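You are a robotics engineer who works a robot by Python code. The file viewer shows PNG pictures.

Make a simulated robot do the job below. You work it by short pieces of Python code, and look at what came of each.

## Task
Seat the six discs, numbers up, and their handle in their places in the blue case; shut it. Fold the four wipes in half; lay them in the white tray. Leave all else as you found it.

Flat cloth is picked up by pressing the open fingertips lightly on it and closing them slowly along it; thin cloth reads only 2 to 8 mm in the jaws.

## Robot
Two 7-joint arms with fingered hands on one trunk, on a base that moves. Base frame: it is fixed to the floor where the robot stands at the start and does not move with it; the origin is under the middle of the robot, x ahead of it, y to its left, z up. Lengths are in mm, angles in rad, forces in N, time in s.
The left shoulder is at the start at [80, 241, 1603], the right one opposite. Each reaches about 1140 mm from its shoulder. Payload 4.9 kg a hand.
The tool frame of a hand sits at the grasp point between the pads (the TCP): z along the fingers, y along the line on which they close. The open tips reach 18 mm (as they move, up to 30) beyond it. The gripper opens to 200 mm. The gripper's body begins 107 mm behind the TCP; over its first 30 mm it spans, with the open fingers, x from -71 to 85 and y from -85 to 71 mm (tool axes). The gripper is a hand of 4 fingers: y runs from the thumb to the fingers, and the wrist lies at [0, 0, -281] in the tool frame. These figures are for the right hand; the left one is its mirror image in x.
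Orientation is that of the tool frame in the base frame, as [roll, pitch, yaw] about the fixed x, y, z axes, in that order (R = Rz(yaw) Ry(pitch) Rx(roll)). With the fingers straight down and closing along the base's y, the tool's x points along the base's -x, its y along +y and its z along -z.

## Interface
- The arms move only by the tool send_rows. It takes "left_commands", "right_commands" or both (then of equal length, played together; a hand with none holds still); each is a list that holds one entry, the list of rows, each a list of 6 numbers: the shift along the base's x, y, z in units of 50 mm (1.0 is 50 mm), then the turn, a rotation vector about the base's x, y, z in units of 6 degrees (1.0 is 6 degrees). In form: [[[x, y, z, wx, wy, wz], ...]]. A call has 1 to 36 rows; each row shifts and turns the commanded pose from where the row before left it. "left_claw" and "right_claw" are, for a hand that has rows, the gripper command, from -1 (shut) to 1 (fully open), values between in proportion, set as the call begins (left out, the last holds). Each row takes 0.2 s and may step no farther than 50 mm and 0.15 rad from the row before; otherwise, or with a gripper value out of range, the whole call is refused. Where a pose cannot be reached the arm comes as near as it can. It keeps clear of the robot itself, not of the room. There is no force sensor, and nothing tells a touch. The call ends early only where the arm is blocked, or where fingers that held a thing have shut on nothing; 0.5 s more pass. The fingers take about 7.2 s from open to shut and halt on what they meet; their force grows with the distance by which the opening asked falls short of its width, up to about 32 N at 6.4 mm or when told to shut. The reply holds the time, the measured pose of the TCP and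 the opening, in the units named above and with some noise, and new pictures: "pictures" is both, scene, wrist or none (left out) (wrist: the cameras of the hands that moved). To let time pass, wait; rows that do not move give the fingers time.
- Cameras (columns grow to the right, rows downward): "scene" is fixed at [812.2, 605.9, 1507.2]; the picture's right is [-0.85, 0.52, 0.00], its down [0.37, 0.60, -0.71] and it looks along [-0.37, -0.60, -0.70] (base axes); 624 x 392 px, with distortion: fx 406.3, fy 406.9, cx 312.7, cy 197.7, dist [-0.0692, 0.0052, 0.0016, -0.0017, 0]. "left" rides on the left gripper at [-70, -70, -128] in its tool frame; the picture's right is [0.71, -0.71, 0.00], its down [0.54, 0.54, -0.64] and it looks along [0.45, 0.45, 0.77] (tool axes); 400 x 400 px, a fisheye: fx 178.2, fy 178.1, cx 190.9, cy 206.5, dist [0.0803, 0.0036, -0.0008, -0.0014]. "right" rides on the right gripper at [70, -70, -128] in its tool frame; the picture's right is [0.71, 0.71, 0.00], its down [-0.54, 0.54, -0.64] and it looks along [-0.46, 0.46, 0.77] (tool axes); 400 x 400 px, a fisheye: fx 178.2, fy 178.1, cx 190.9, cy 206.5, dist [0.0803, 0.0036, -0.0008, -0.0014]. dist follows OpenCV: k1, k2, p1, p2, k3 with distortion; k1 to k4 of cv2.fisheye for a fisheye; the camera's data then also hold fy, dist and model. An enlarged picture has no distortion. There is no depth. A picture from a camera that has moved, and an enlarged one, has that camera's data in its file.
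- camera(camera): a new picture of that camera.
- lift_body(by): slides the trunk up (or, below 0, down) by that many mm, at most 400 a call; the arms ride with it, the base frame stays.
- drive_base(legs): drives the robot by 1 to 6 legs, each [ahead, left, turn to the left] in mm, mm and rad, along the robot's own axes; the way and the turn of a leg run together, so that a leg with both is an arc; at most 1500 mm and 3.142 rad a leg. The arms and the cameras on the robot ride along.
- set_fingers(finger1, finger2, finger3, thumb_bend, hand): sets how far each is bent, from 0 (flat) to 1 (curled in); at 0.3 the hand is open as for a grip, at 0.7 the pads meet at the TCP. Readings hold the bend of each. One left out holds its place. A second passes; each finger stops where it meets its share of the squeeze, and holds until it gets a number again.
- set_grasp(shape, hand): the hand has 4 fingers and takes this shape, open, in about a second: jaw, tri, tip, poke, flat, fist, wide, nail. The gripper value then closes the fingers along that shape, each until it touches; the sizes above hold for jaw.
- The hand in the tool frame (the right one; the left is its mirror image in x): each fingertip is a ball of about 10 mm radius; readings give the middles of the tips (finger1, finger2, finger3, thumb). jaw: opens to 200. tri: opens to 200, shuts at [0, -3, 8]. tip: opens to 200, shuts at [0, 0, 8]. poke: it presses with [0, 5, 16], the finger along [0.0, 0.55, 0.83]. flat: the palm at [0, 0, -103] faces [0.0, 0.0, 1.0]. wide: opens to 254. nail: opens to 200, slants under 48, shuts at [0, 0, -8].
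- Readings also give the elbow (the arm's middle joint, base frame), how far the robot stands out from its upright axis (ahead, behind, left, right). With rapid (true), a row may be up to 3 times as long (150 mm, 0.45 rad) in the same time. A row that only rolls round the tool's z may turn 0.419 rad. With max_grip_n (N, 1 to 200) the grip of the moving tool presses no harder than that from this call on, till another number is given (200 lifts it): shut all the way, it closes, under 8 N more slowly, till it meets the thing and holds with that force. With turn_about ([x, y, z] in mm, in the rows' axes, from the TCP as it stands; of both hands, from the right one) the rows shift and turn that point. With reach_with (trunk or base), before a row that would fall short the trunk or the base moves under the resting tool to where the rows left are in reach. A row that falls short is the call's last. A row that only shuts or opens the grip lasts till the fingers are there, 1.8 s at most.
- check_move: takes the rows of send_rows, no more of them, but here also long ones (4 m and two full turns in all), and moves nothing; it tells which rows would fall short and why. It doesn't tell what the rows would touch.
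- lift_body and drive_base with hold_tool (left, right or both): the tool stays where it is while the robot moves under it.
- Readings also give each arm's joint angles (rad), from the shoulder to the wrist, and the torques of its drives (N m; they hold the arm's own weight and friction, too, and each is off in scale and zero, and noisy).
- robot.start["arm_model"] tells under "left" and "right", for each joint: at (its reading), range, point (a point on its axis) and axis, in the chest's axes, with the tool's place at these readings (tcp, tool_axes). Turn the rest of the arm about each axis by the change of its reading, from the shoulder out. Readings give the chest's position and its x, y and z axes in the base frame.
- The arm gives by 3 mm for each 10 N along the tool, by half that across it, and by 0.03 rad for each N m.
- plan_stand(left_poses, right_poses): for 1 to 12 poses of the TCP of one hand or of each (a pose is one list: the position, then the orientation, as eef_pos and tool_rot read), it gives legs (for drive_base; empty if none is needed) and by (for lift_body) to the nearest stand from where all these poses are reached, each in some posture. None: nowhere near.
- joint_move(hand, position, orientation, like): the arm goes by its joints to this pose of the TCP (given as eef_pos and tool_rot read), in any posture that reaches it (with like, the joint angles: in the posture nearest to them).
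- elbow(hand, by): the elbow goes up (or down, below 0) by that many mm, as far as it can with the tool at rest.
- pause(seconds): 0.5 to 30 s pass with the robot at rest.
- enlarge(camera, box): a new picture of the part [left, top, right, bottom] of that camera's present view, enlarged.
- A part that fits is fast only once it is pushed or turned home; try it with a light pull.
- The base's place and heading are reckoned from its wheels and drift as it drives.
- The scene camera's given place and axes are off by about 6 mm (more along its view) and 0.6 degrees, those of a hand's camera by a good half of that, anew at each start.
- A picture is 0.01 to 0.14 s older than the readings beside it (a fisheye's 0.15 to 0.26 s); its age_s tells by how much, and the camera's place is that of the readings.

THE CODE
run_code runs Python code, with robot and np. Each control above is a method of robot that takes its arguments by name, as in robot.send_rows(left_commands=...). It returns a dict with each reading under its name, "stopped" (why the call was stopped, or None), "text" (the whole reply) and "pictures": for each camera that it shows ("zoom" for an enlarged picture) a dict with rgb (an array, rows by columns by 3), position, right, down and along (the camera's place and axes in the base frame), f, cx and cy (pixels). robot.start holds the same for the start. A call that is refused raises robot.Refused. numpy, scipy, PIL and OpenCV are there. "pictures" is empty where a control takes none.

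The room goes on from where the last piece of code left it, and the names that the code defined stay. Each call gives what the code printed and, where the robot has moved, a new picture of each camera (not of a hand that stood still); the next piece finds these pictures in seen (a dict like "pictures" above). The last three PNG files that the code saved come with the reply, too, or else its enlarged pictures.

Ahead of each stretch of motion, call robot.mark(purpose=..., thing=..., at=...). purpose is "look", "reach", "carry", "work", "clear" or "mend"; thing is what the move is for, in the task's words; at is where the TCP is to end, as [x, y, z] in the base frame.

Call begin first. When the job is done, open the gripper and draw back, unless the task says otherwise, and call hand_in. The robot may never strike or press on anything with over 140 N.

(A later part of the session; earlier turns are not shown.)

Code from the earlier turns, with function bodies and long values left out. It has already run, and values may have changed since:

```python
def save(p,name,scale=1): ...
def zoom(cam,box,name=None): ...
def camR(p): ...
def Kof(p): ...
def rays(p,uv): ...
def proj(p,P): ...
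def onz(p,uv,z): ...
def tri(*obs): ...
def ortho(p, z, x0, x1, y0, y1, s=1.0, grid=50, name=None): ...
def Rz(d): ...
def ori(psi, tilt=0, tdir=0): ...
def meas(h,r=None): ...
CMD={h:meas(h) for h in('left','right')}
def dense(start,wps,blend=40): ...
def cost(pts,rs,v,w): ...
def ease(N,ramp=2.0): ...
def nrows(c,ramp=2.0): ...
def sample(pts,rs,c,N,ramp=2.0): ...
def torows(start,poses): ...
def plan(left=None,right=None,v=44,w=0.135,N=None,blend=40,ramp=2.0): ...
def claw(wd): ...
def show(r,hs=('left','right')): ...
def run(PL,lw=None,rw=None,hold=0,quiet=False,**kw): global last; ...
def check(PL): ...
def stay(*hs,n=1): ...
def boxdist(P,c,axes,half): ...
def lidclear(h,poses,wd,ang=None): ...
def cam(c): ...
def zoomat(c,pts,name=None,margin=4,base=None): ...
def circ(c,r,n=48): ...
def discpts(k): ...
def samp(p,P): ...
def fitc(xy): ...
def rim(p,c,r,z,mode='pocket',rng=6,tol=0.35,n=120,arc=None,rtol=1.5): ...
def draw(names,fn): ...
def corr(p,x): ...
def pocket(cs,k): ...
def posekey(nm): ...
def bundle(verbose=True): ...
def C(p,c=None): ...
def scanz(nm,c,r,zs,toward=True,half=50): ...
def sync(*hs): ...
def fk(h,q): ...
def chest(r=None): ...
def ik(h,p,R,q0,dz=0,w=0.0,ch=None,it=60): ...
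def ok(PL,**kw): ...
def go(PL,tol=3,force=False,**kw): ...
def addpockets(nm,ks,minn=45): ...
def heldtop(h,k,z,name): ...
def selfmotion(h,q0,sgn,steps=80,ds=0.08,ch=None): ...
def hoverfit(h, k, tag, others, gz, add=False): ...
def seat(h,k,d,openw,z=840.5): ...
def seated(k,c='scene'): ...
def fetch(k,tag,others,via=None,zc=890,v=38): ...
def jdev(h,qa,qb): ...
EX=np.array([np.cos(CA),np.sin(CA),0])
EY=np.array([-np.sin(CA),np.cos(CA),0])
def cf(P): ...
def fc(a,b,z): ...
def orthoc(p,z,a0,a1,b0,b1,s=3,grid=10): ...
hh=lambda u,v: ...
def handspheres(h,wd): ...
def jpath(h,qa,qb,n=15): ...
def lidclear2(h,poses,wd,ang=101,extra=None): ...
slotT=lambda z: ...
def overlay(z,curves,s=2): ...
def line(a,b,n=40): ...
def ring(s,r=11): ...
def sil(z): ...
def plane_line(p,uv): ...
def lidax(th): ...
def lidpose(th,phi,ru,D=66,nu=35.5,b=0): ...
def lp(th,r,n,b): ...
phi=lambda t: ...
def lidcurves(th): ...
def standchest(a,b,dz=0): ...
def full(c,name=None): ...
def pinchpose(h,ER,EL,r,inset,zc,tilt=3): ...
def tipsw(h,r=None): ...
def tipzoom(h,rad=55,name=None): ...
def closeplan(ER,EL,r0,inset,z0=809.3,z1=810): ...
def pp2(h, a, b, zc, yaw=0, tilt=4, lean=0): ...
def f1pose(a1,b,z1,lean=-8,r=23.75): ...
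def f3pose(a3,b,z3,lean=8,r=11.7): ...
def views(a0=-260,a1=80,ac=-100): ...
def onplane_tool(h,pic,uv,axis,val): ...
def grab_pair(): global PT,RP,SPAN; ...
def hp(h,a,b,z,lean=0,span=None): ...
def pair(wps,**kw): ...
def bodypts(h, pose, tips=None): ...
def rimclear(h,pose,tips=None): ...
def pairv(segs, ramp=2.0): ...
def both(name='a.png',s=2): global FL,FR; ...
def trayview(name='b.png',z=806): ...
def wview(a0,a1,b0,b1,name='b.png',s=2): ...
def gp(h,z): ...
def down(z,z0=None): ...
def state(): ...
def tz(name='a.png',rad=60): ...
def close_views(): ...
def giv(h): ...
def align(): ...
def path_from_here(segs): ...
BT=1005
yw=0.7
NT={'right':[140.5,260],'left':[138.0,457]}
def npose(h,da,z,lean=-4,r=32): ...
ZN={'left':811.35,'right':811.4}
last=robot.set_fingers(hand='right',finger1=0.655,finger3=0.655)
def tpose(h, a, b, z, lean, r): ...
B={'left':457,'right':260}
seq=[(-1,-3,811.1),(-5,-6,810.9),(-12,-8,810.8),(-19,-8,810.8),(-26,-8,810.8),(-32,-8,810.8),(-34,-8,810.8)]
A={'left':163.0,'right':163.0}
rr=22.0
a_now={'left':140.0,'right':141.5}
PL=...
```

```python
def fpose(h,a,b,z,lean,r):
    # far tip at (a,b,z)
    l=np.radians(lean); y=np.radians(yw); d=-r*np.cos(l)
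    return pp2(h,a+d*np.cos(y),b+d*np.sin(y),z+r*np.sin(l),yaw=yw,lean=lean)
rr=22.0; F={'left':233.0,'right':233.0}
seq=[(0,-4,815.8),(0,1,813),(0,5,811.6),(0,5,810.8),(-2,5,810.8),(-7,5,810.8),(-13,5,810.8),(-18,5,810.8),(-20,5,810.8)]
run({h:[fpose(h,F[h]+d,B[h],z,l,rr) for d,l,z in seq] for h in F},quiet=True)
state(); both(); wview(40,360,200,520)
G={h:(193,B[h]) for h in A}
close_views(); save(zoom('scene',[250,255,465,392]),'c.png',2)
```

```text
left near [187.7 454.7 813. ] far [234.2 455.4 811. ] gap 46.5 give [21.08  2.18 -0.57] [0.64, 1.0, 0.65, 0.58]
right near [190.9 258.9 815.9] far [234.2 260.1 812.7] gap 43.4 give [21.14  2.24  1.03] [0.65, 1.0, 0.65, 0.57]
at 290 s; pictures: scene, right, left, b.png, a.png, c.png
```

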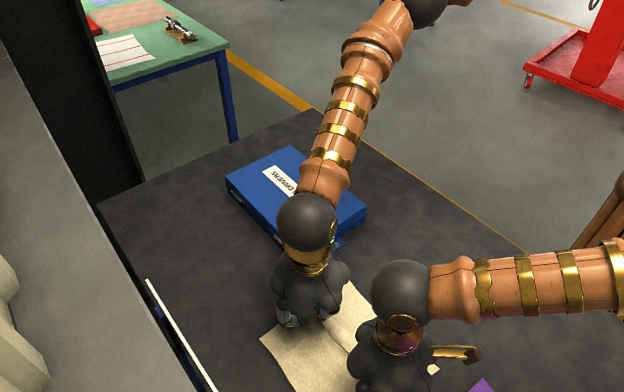

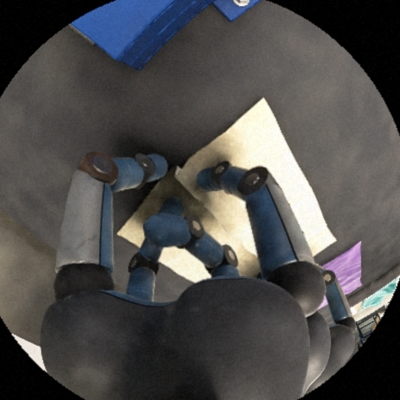

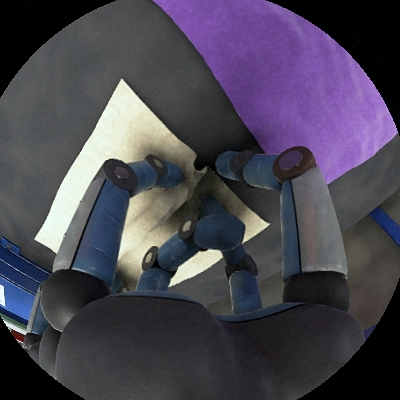

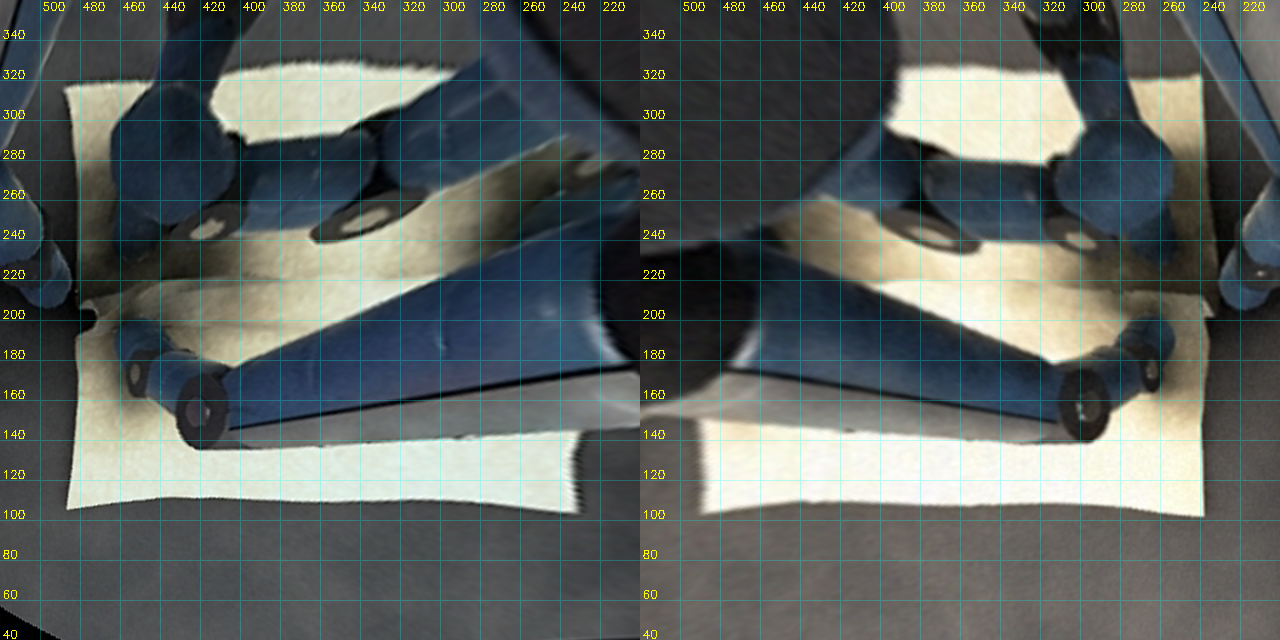

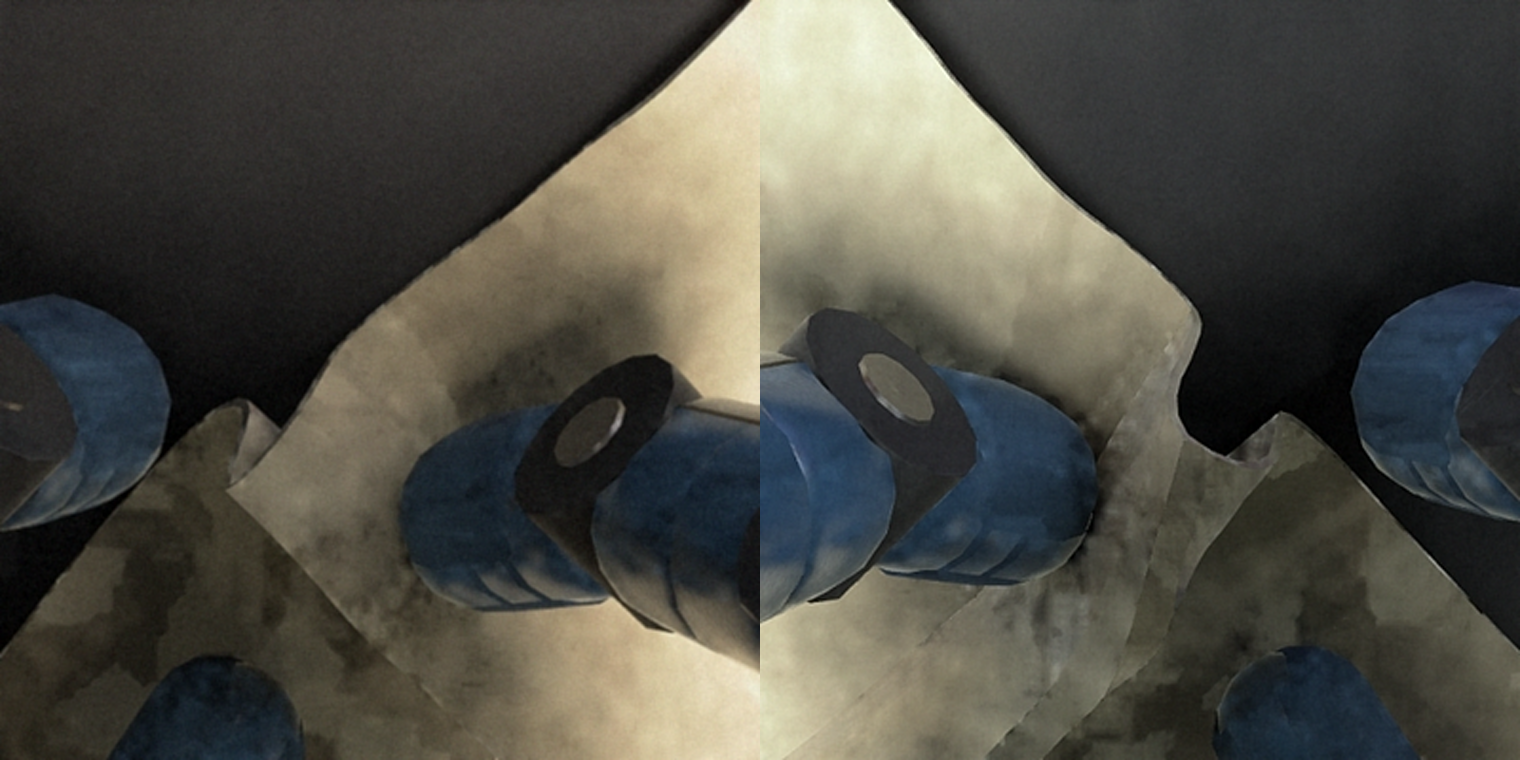

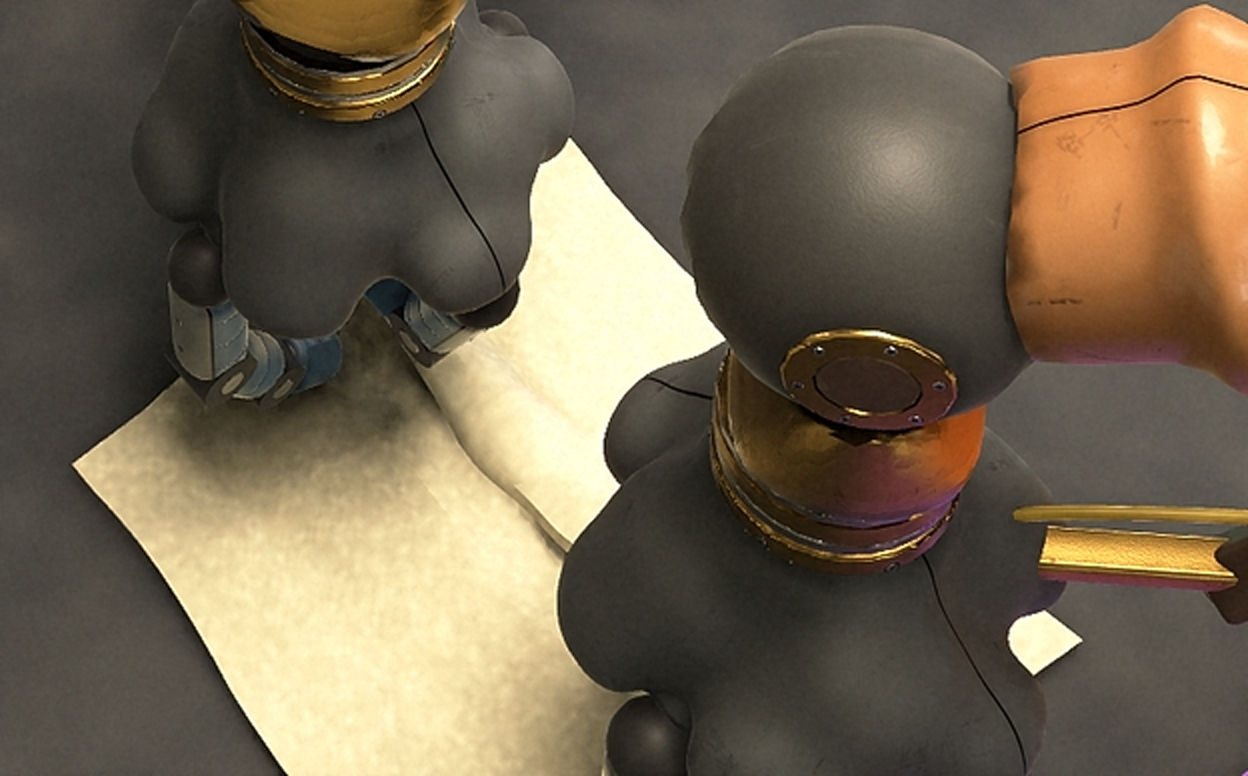

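```python
print(last['text'])
```

```text
time_s: 289.9
left_eef_pos: [580.3, 460.0, 820.1]
left_tool_rot: [-3.077, 0.014, 0.145]
left_grip_width: 33.8
left_shape: fingers
left_bend: [0.64, 1.0, 0.65, 0.58]
left_fingertips: [[-25.2, 1.0, 7.4], [-0.5, -26.1, -57.4], [21.3, 1.0, 8.8], [-0.4, -41.8, 8.3]]
left_joint angles: [-0.492, 1.107, -1.566, 0.367, 1.354, -1.194, -0.667]
left_joint torques: [-0.83, 48.52, 3.4, 0.73, -0.03, -0.28, 0.12]
left_elbow: [280.0, 667.0, 1283.0]
left hand out of reach, approached as far as the arm can: row 3 (row 3: the arm is stretched; short by 3.0 mm and 0.07 rad)
right_eef_pos: [606.3, 265.9, 821.7]
right_tool_rot: [-3.079, -0.082, -2.997]
right_grip_width: 32.7
right_shape: fingers
right_bend: [0.65, 1.0, 0.65, 0.57]
right_fingertips: [[21.6, -0.1, 7.6], [-0.6, -26.8, -56.5], [-21.8, 0.6, 7.2], [0.5, -41.7, 8.5]]
right_joint angles: [0.942, 1.173, -1.946, 1.281, 1.239, -1.22, -1.072]
right_joint torques: [1.06, 35.08, 8.23, 0.83, 0.37, -0.54, 0.41]
right_elbow: [303.0, 102.0, 1296.0]
left joints allow a turn about the tool's z of: [2.269, -3.84]
right joints allow a turn about the tool's z of: [4.538, -1.92]
trunk travel left (down, up): [-501.0, 339.0]
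robot x, y, heading: [-123.0, 589.3, 0.151]
stands out: [760.0, 300.0, 340.0, 630.0]
chest position: [-117.5, 587.8, 1483.5]
chest axes: [[0.9885, 0.1508, -0.0053], [-0.1508, 0.9886, 0.0023], [0.0055, -0.0014, 1.0]]
at 290 s; pictures: none, as the robot has not moved
```

```python
def cmd_tips(h):
    # the aim's fingertips to 0.1 mm, from the rounding of check_move's answer
    acc=[]
    for k in range(10):
        d=(k-4.5)*0.1
        r=robot.check_move(**{h+'_commands':[[[-d/50*1.0-0.1,d/50,d/50,0,0,0]]]})
        key=[q for q in r if 'fingertips' in q][0]
        acc.append(np.array(r[key])-np.array([-d-5,d,d]))
    return cf(np.mean(acc,0)), r['text'][:200]
for h in('left','right'):
    T,t=cmd_tips(h); print(h,t); print(T.round(1)); print('told',tipsw(h).round(1))
    p,R=fpose(h,233,B[h],811.6,5,22); print('row3',cf(R.apply(np.array(last[h+'_fingertips']))+p).round(1))
```

```text
left every row is in reach
left fingertips at the last pose, as now bent (base frame): [[546.0, 457.0, 814.0], [569.0, 483.0, 880.0], [593.0, 464.0, 813.0], [565.0, 502.0, 816.0]]
[[183.7 456.2 813.4]
 [210.3 479.  879.6]
 [231.7 456.7 812.8]
 [209.2 498.3 815.8]]
told [[187.7 454.7 813. ]
 [213.  477.9 879.1]
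 [234.2 455.4 811. ]
 [212.  497.8 814.5]]
row3 [[186.  455.4 816.2]
 [216.2 478.3 880.4]
 [232.2 456.  810.8]
 [210.4 498.4 816.2]]
right every row is in reach
right fingertips at the last pose, as now bent (base frame): [[577.0, 262.0, 815.0], [607.0, 245.0, 880.0], [620.0, 268.0, 811.0], [605.0, 224.0, 816.0]]
[[188.8 258.6 814.6]
 [216.6 237.2 879.2]
 [232.6 259.  810.9]
 [211.4 217.1 815.5]]
told [[190.9 258.9 815.9]
 [218.6 236.6 879.5]
 [234.2 260.1 812.7]
 [212.5 217.6 815.9]]
row3 [[189.6 259.4 815.8]
 [217.7 237.6 879.4]
 [232.9 260.7 812.4]
 [211.3 218.1 816. ]]
at 290 s; pictures: scene
```

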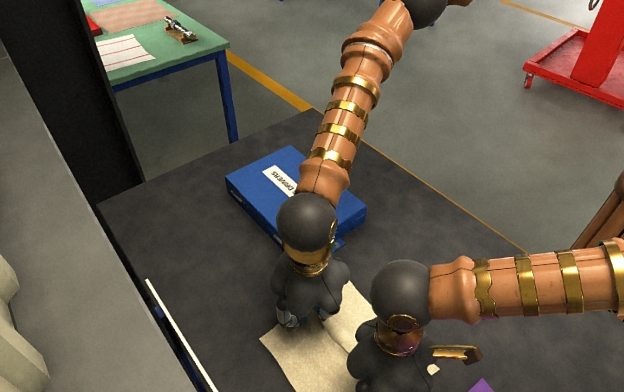

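```python
CMD['right']=fpose('right',233,B['right'],811.6,5,22)
p,R=meas('left'); CMD['left']=(p-2.5*EX+1.0*EY+np.array([0,0,1.0]),R)
sR=[(0,5,810.9),(-2,5,810.9),(-7,5,810.9),(-13,4.5,810.9),(-18,4,810.9),(-20,3.5,810.9)]
sL=[(-1,1.2,811.0),(-3,1.6,810.9),(-7,2.2,810.9),(-13,3,810.9),(-18,3.5,810.9),(-20,3.5,810.9)]
PL={'right':[fpose('right',233+d,B['right'],z,l,22) for d,l,z in sR],'left':[fpose('left',233+d,B['left'],z,l,22) for d,l,z in sL]}
go(PL,tol=5)
state(); both(); wview(40,360,200,520)
close_views(); save(zoom('scene',[250,255,465,392]),'c.png',2)
```

```text
t 292.4 stopped None
  right [586.1 262.7 821.8] err [ 1.19 -0.93  1.59] rot err [ 0.47 -0.34 -0.05] w 32.7
  left [557.6 459.2 820.9] err [-1.37  1.41  0.69] rot err [ 0.03 -0.29  0.11] w 33.8
left near [164.9 457.5 814.1] far [210.6 457.2 812. ] gap 45.8 give [-1.37  1.41  0.69] [0.64, 1.0, 0.66, 0.58]
right near [170.6 258.4 815.4] far [216.7 258.8 811.7] gap 46.2 give [ 1.19 -0.93  1.59] [0.65, 1.0, 0.64, 0.57]
at 292 s; pictures: scene, right, left, b.png, a.png, c.png
```

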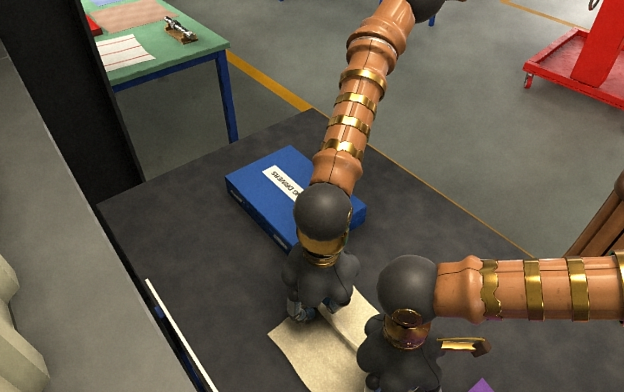

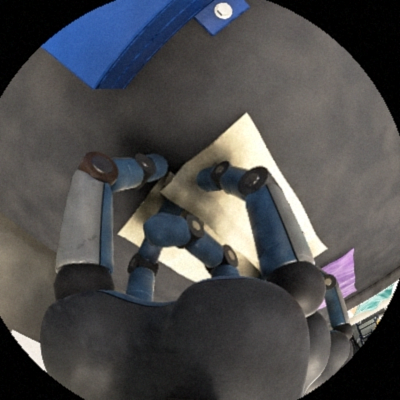

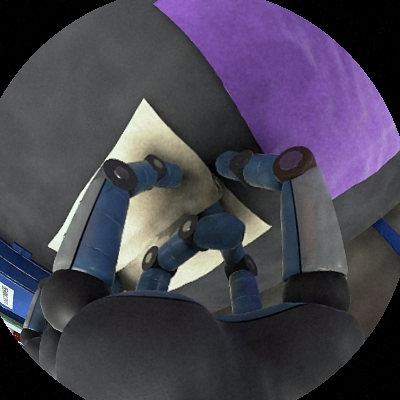

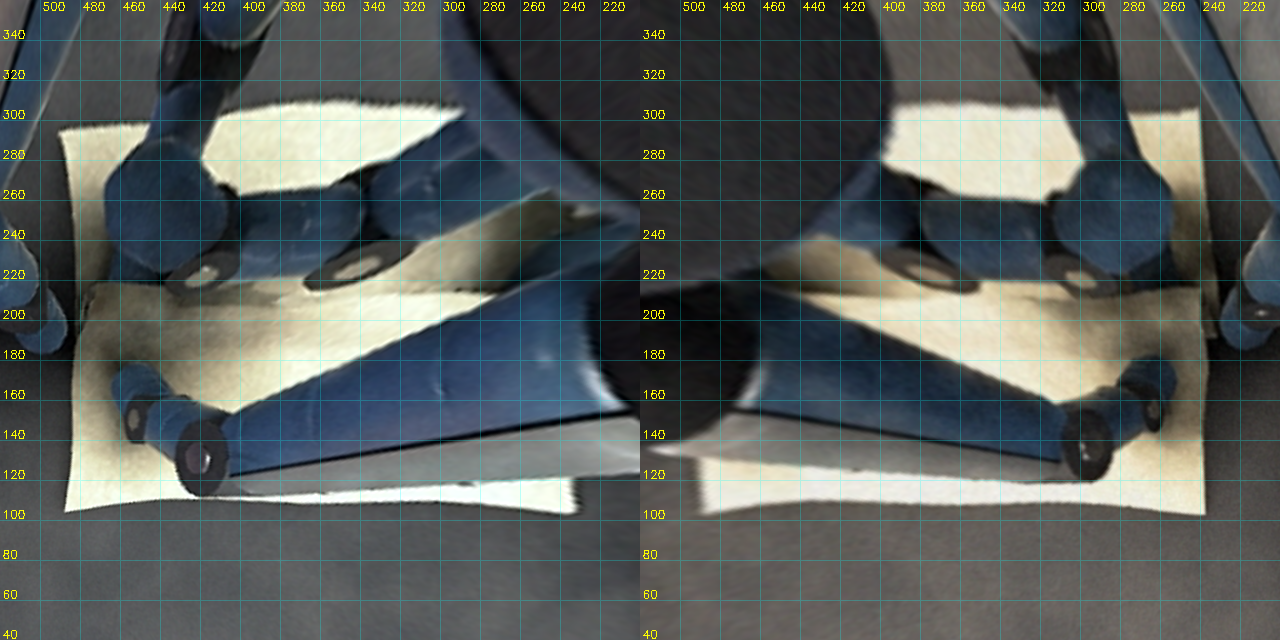

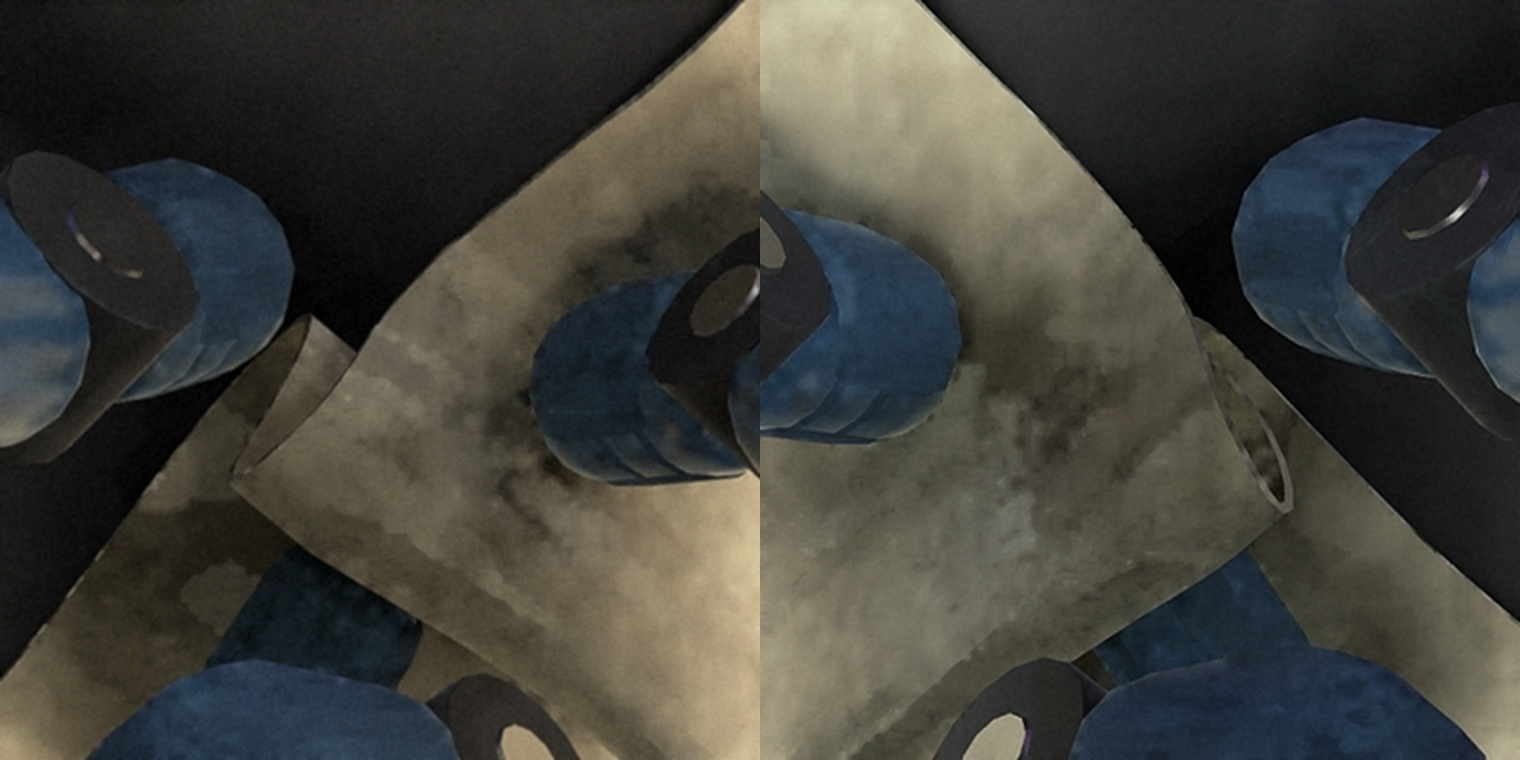

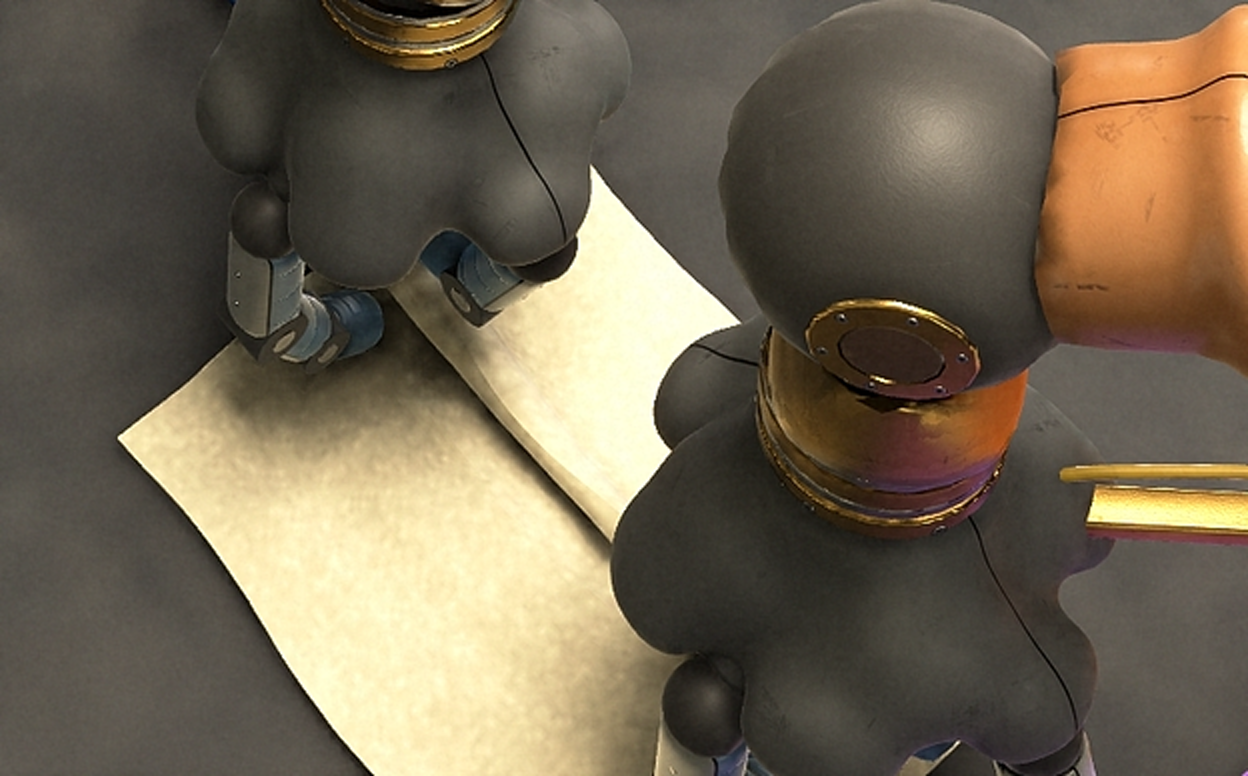

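```python
run({'right':[fpose('right',213,B['right'],811.7,2,22)],'left':[fpose('left',213,B['left'],811.2,2,22)]},quiet=True); state()
last=robot.set_fingers(hand='left',finger1=0.72,finger3=0.72)
last=robot.set_fingers(hand='right',finger1=0.72,finger3=0.72)
state(); both(); wview(40,360,200,520)
close_views(); save(zoom('scene',[250,255,465,392]),'c.png',2)
```

```text
left near [164.9 456.8 813.6] far [212.2 457.8 812.7] gap 47.3 give [-1.13  0.75  1.06] [0.64, 1.0, 0.65, 0.58]
right near [170.9 258.5 814. ] far [216.  258.9 812.1] gap 45.1 give [ 1.52 -0.79  0.56] [0.65, 1.0, 0.64, 0.57]
left near [178.5 457.6 813.3] far [199.3 457.9 813.8] gap 20.8 give [-1.23  0.65  1.36] [0.69, 1.0, 0.71, 0.58]
right near [182.5 258.2 814.2] far [203.  258.7 811.6] gap 20.7 give [ 0.72 -0.89 -0.14] [0.71, 1.0, 0.69, 0.57]
at 296 s; pictures: scene, right, left, b.png, a.png, c.png
```

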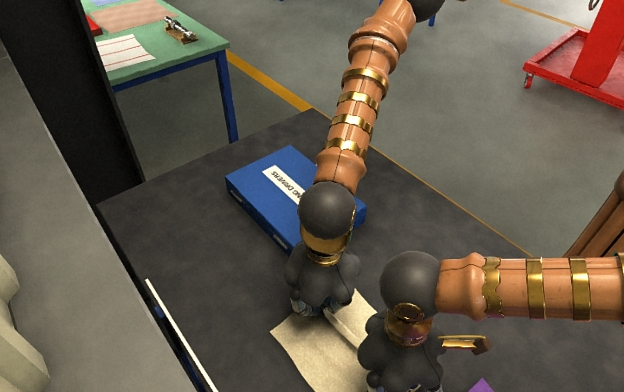

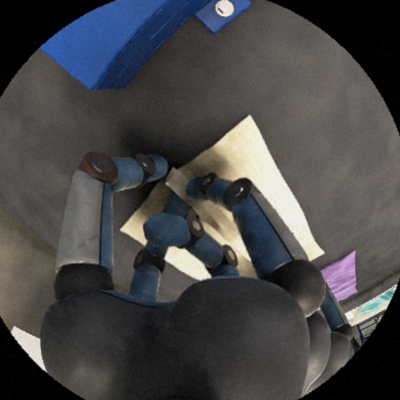

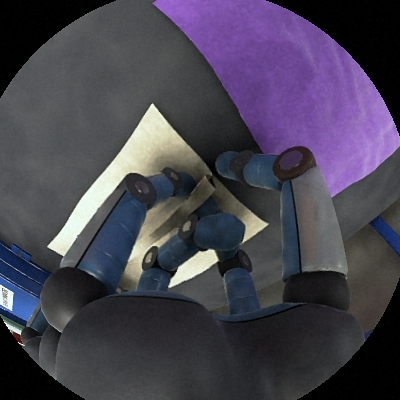

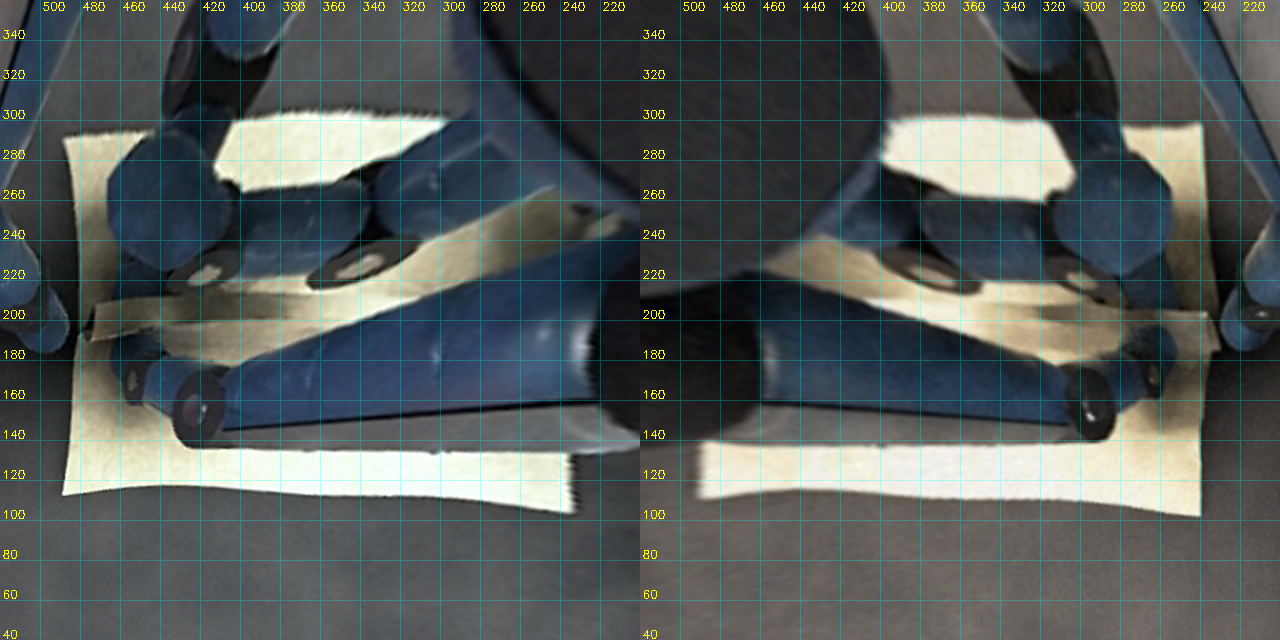

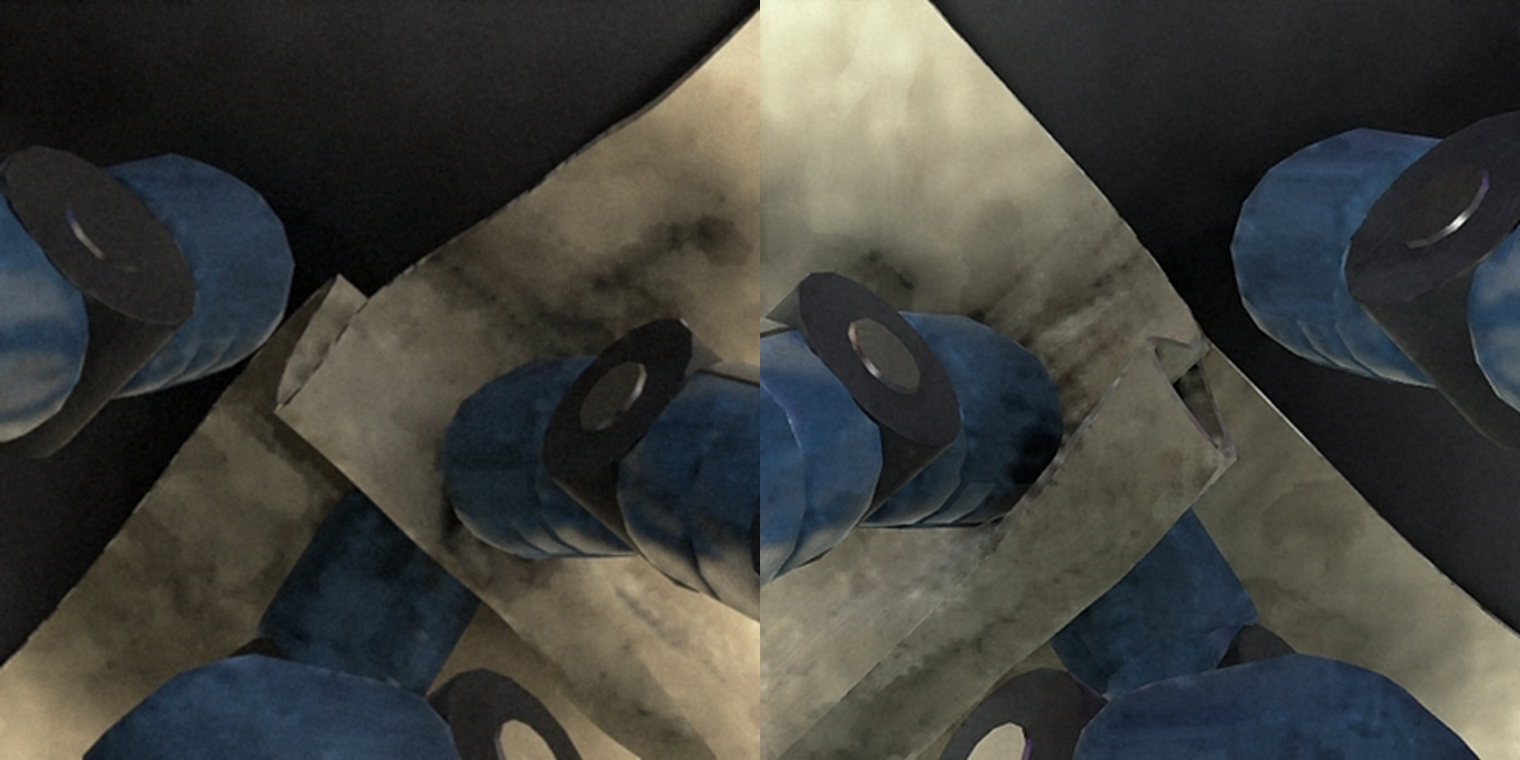

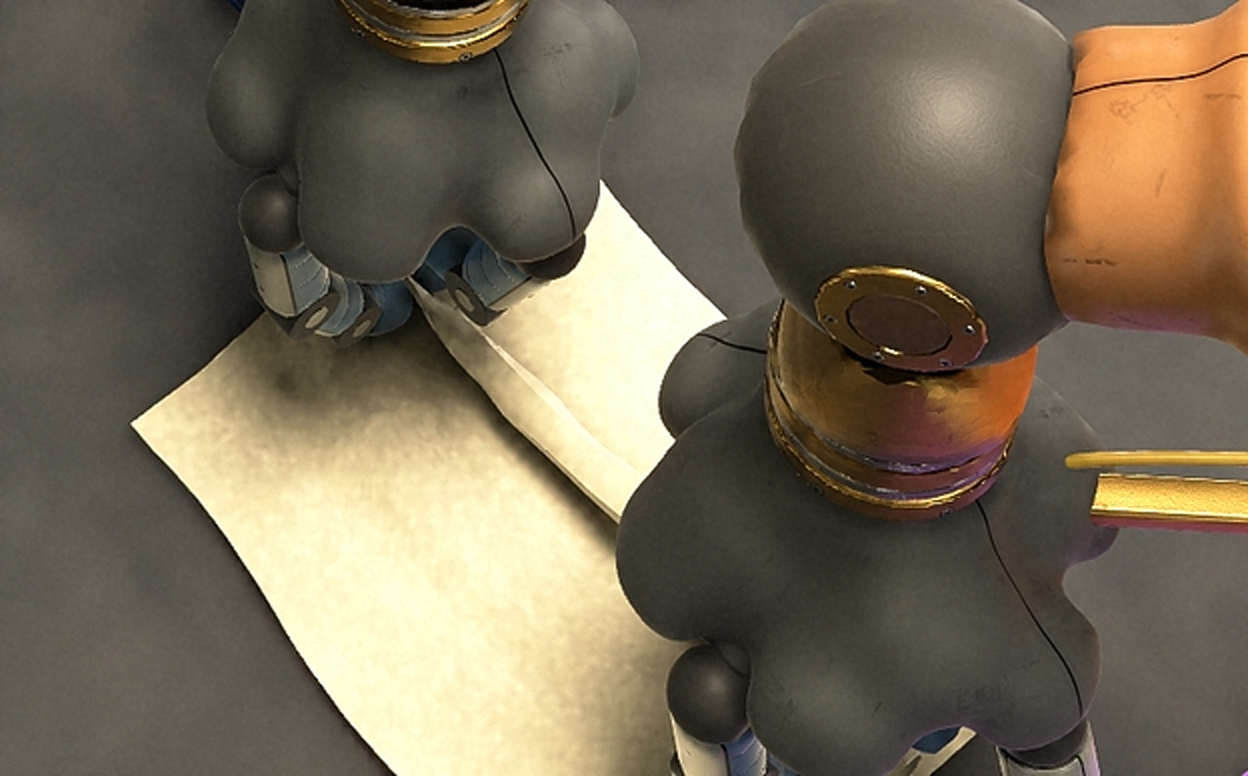

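```python
robot.mark(purpose='work',thing='cream wipe (fold in half)',at=fpose('right',213,260,860,0,22)[0].tolist())
go({h:[fpose(h,213,B[h],z,l,22) for z,l in((813.5,1.8),(816,1.5),(821,1),(830,0.5),(842,0),(853,0),(860,0))] for h in B},tol=4)
state(); both(); close_views()
save(zoom('scene',[250,255,465,392]),'c.png',2)
```

```text
t 298.4 stopped None
  left [557.1 458.9 869. ] err [-1.34  1.19  1.02] rot err [ 0.   -0.12  0.11] w 27.0
  right [584.  262.2 866.8] err [-0.39 -1.35 -1.18] rot err [ 0.31 -0.07 -0.03] w 27.7
left near [178.4 458.2 860.6] far [199.2 458.5 861.9] gap 20.8 give [-1.34  1.19  1.02] [0.7, 1.0, 0.71, 0.58]
right near [181.3 257.9 860.4] far [201.9 258.4 858.5] gap 20.7 give [-0.39 -1.35 -1.18] [0.7, 1.0, 0.7, 0.57]
at 298 s; pictures: scene, right, left, a.png, c.png
```

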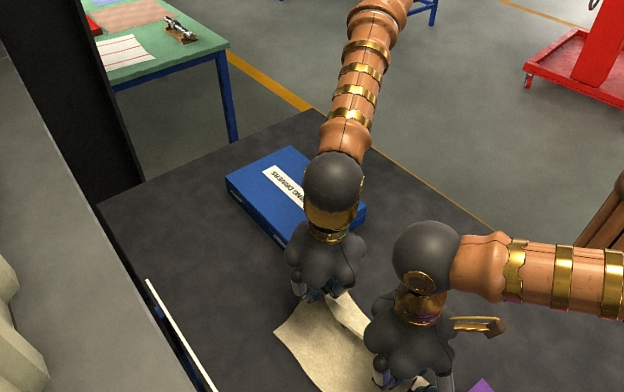

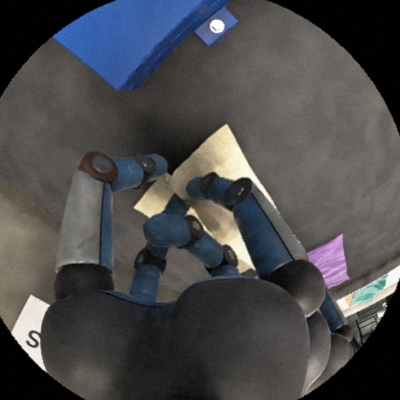

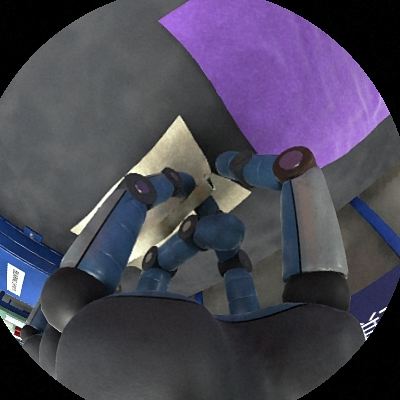

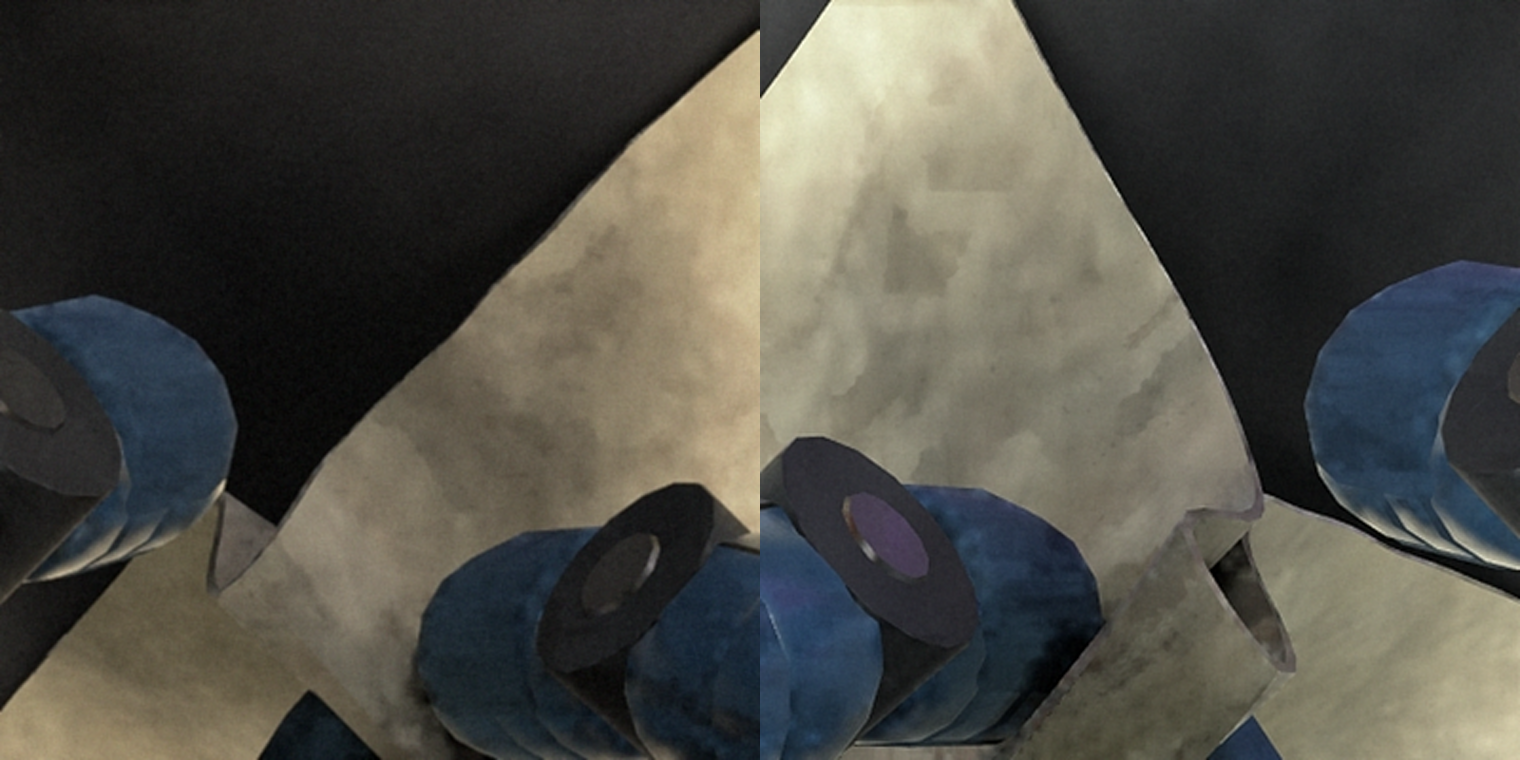

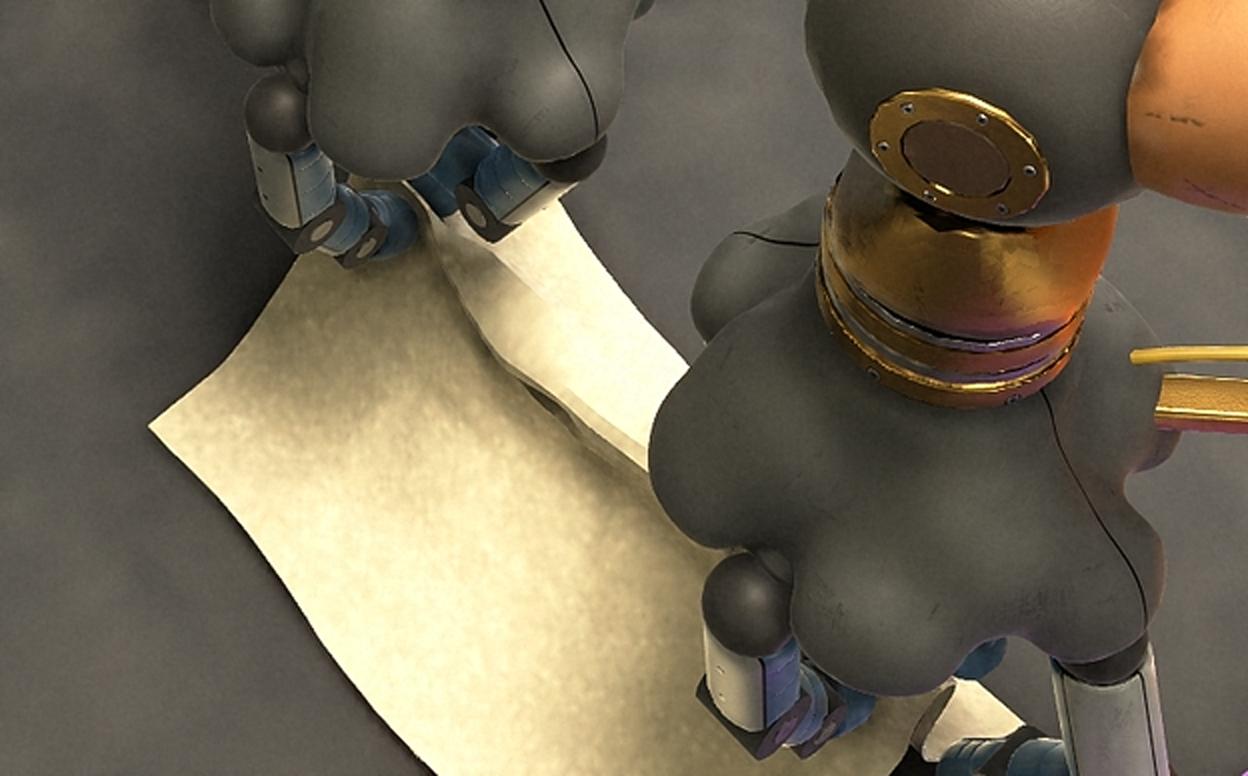

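```python
CMD['left']=(CMD['left'][0]+np.array([-1.7,2.0,1.8]),CMD['left'][1])
W=grab_pair(); align(); SPAN=197
a0=-173
fw=[((-171,BT,928,1),12),((-159,BT,916,5),13),((-137,BT,902,12),13),((-106,BT,868,22),13),((-72,BT,831,29),13)]
PL,R=path_from_here([(None,20),((190,359,945),28),((170,420,995),42),((-110,890,995),42),((a0+2,BT-8,985),18),((a0,BT,965),10),((a0,BT,945),11)]+fw)
print(len(R),[[rimclear(h,hp(h,*w)) for h in('left','right')] for w,_ in fw[-1:]])
robot.mark(purpose='carry',thing='folded cream wipe to the white tray',at=PL['right'][-1][0].tolist())
k=int(np.argmax((R[:,1]>BT-3)&(R[:,2]<972))); print(k,R[k])
assert ok(PL)
go({h:PL[h][:k+1] for h in PL},tol=5); both('c.png',2)
go({h:PL[h][k+1:] for h in PL},tol=5); state(); trayview() if both() is None else None
```

```text
{'left': array([188.58, 459.16, 862.02]), 'right': array([192.11, 259.39, 860.63])} 199.8105206040504
42 [[(np.float64(4.1), np.float64(815.5)), (np.float64(3.4), np.float64(814.1))]]
25 [-172.86 1004.43  963.64    0.  ]
t 305.2 stopped None
  left [ 113.8 1047.9  970. ] err [ 0.62 -1.99 -1.4 ] rot err [-0.17 -0.14 -0.22] w 27.0
  right [137.  854.7 970. ] err [ 0.02 -1.34 -0.99] rot err [ 0.18  0.02 -0.3 ] w 27.7
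t 309.1 stopped None
  left [ 216.4 1062.6  835.6] err [-0.28 -1.7  -1.71] rot err [-0.04 -0.13  0.04] w 27.0
  right [239.4 869.1 837.7] err [-1.14 -1.37 -0.27] rot err [ 0.18 -0.1  -0.39] w 27.7
left near [ -81.9 1101.8  833.8] far [ -63.1 1101.8  824.8] gap 20.8 give [-0.28 -1.7  -1.71] [0.69, 1.0, 0.71, 0.58]
right near [-83.3 905.5 837.1] far [-64.8 905.4 824.9] gap 22.2 give [-1.14 -1.37 -0.27] [0.7, 1.0, 0.7, 0.57]
at 309 s; pictures: scene, right, left, c.png, a.png, b.png
```

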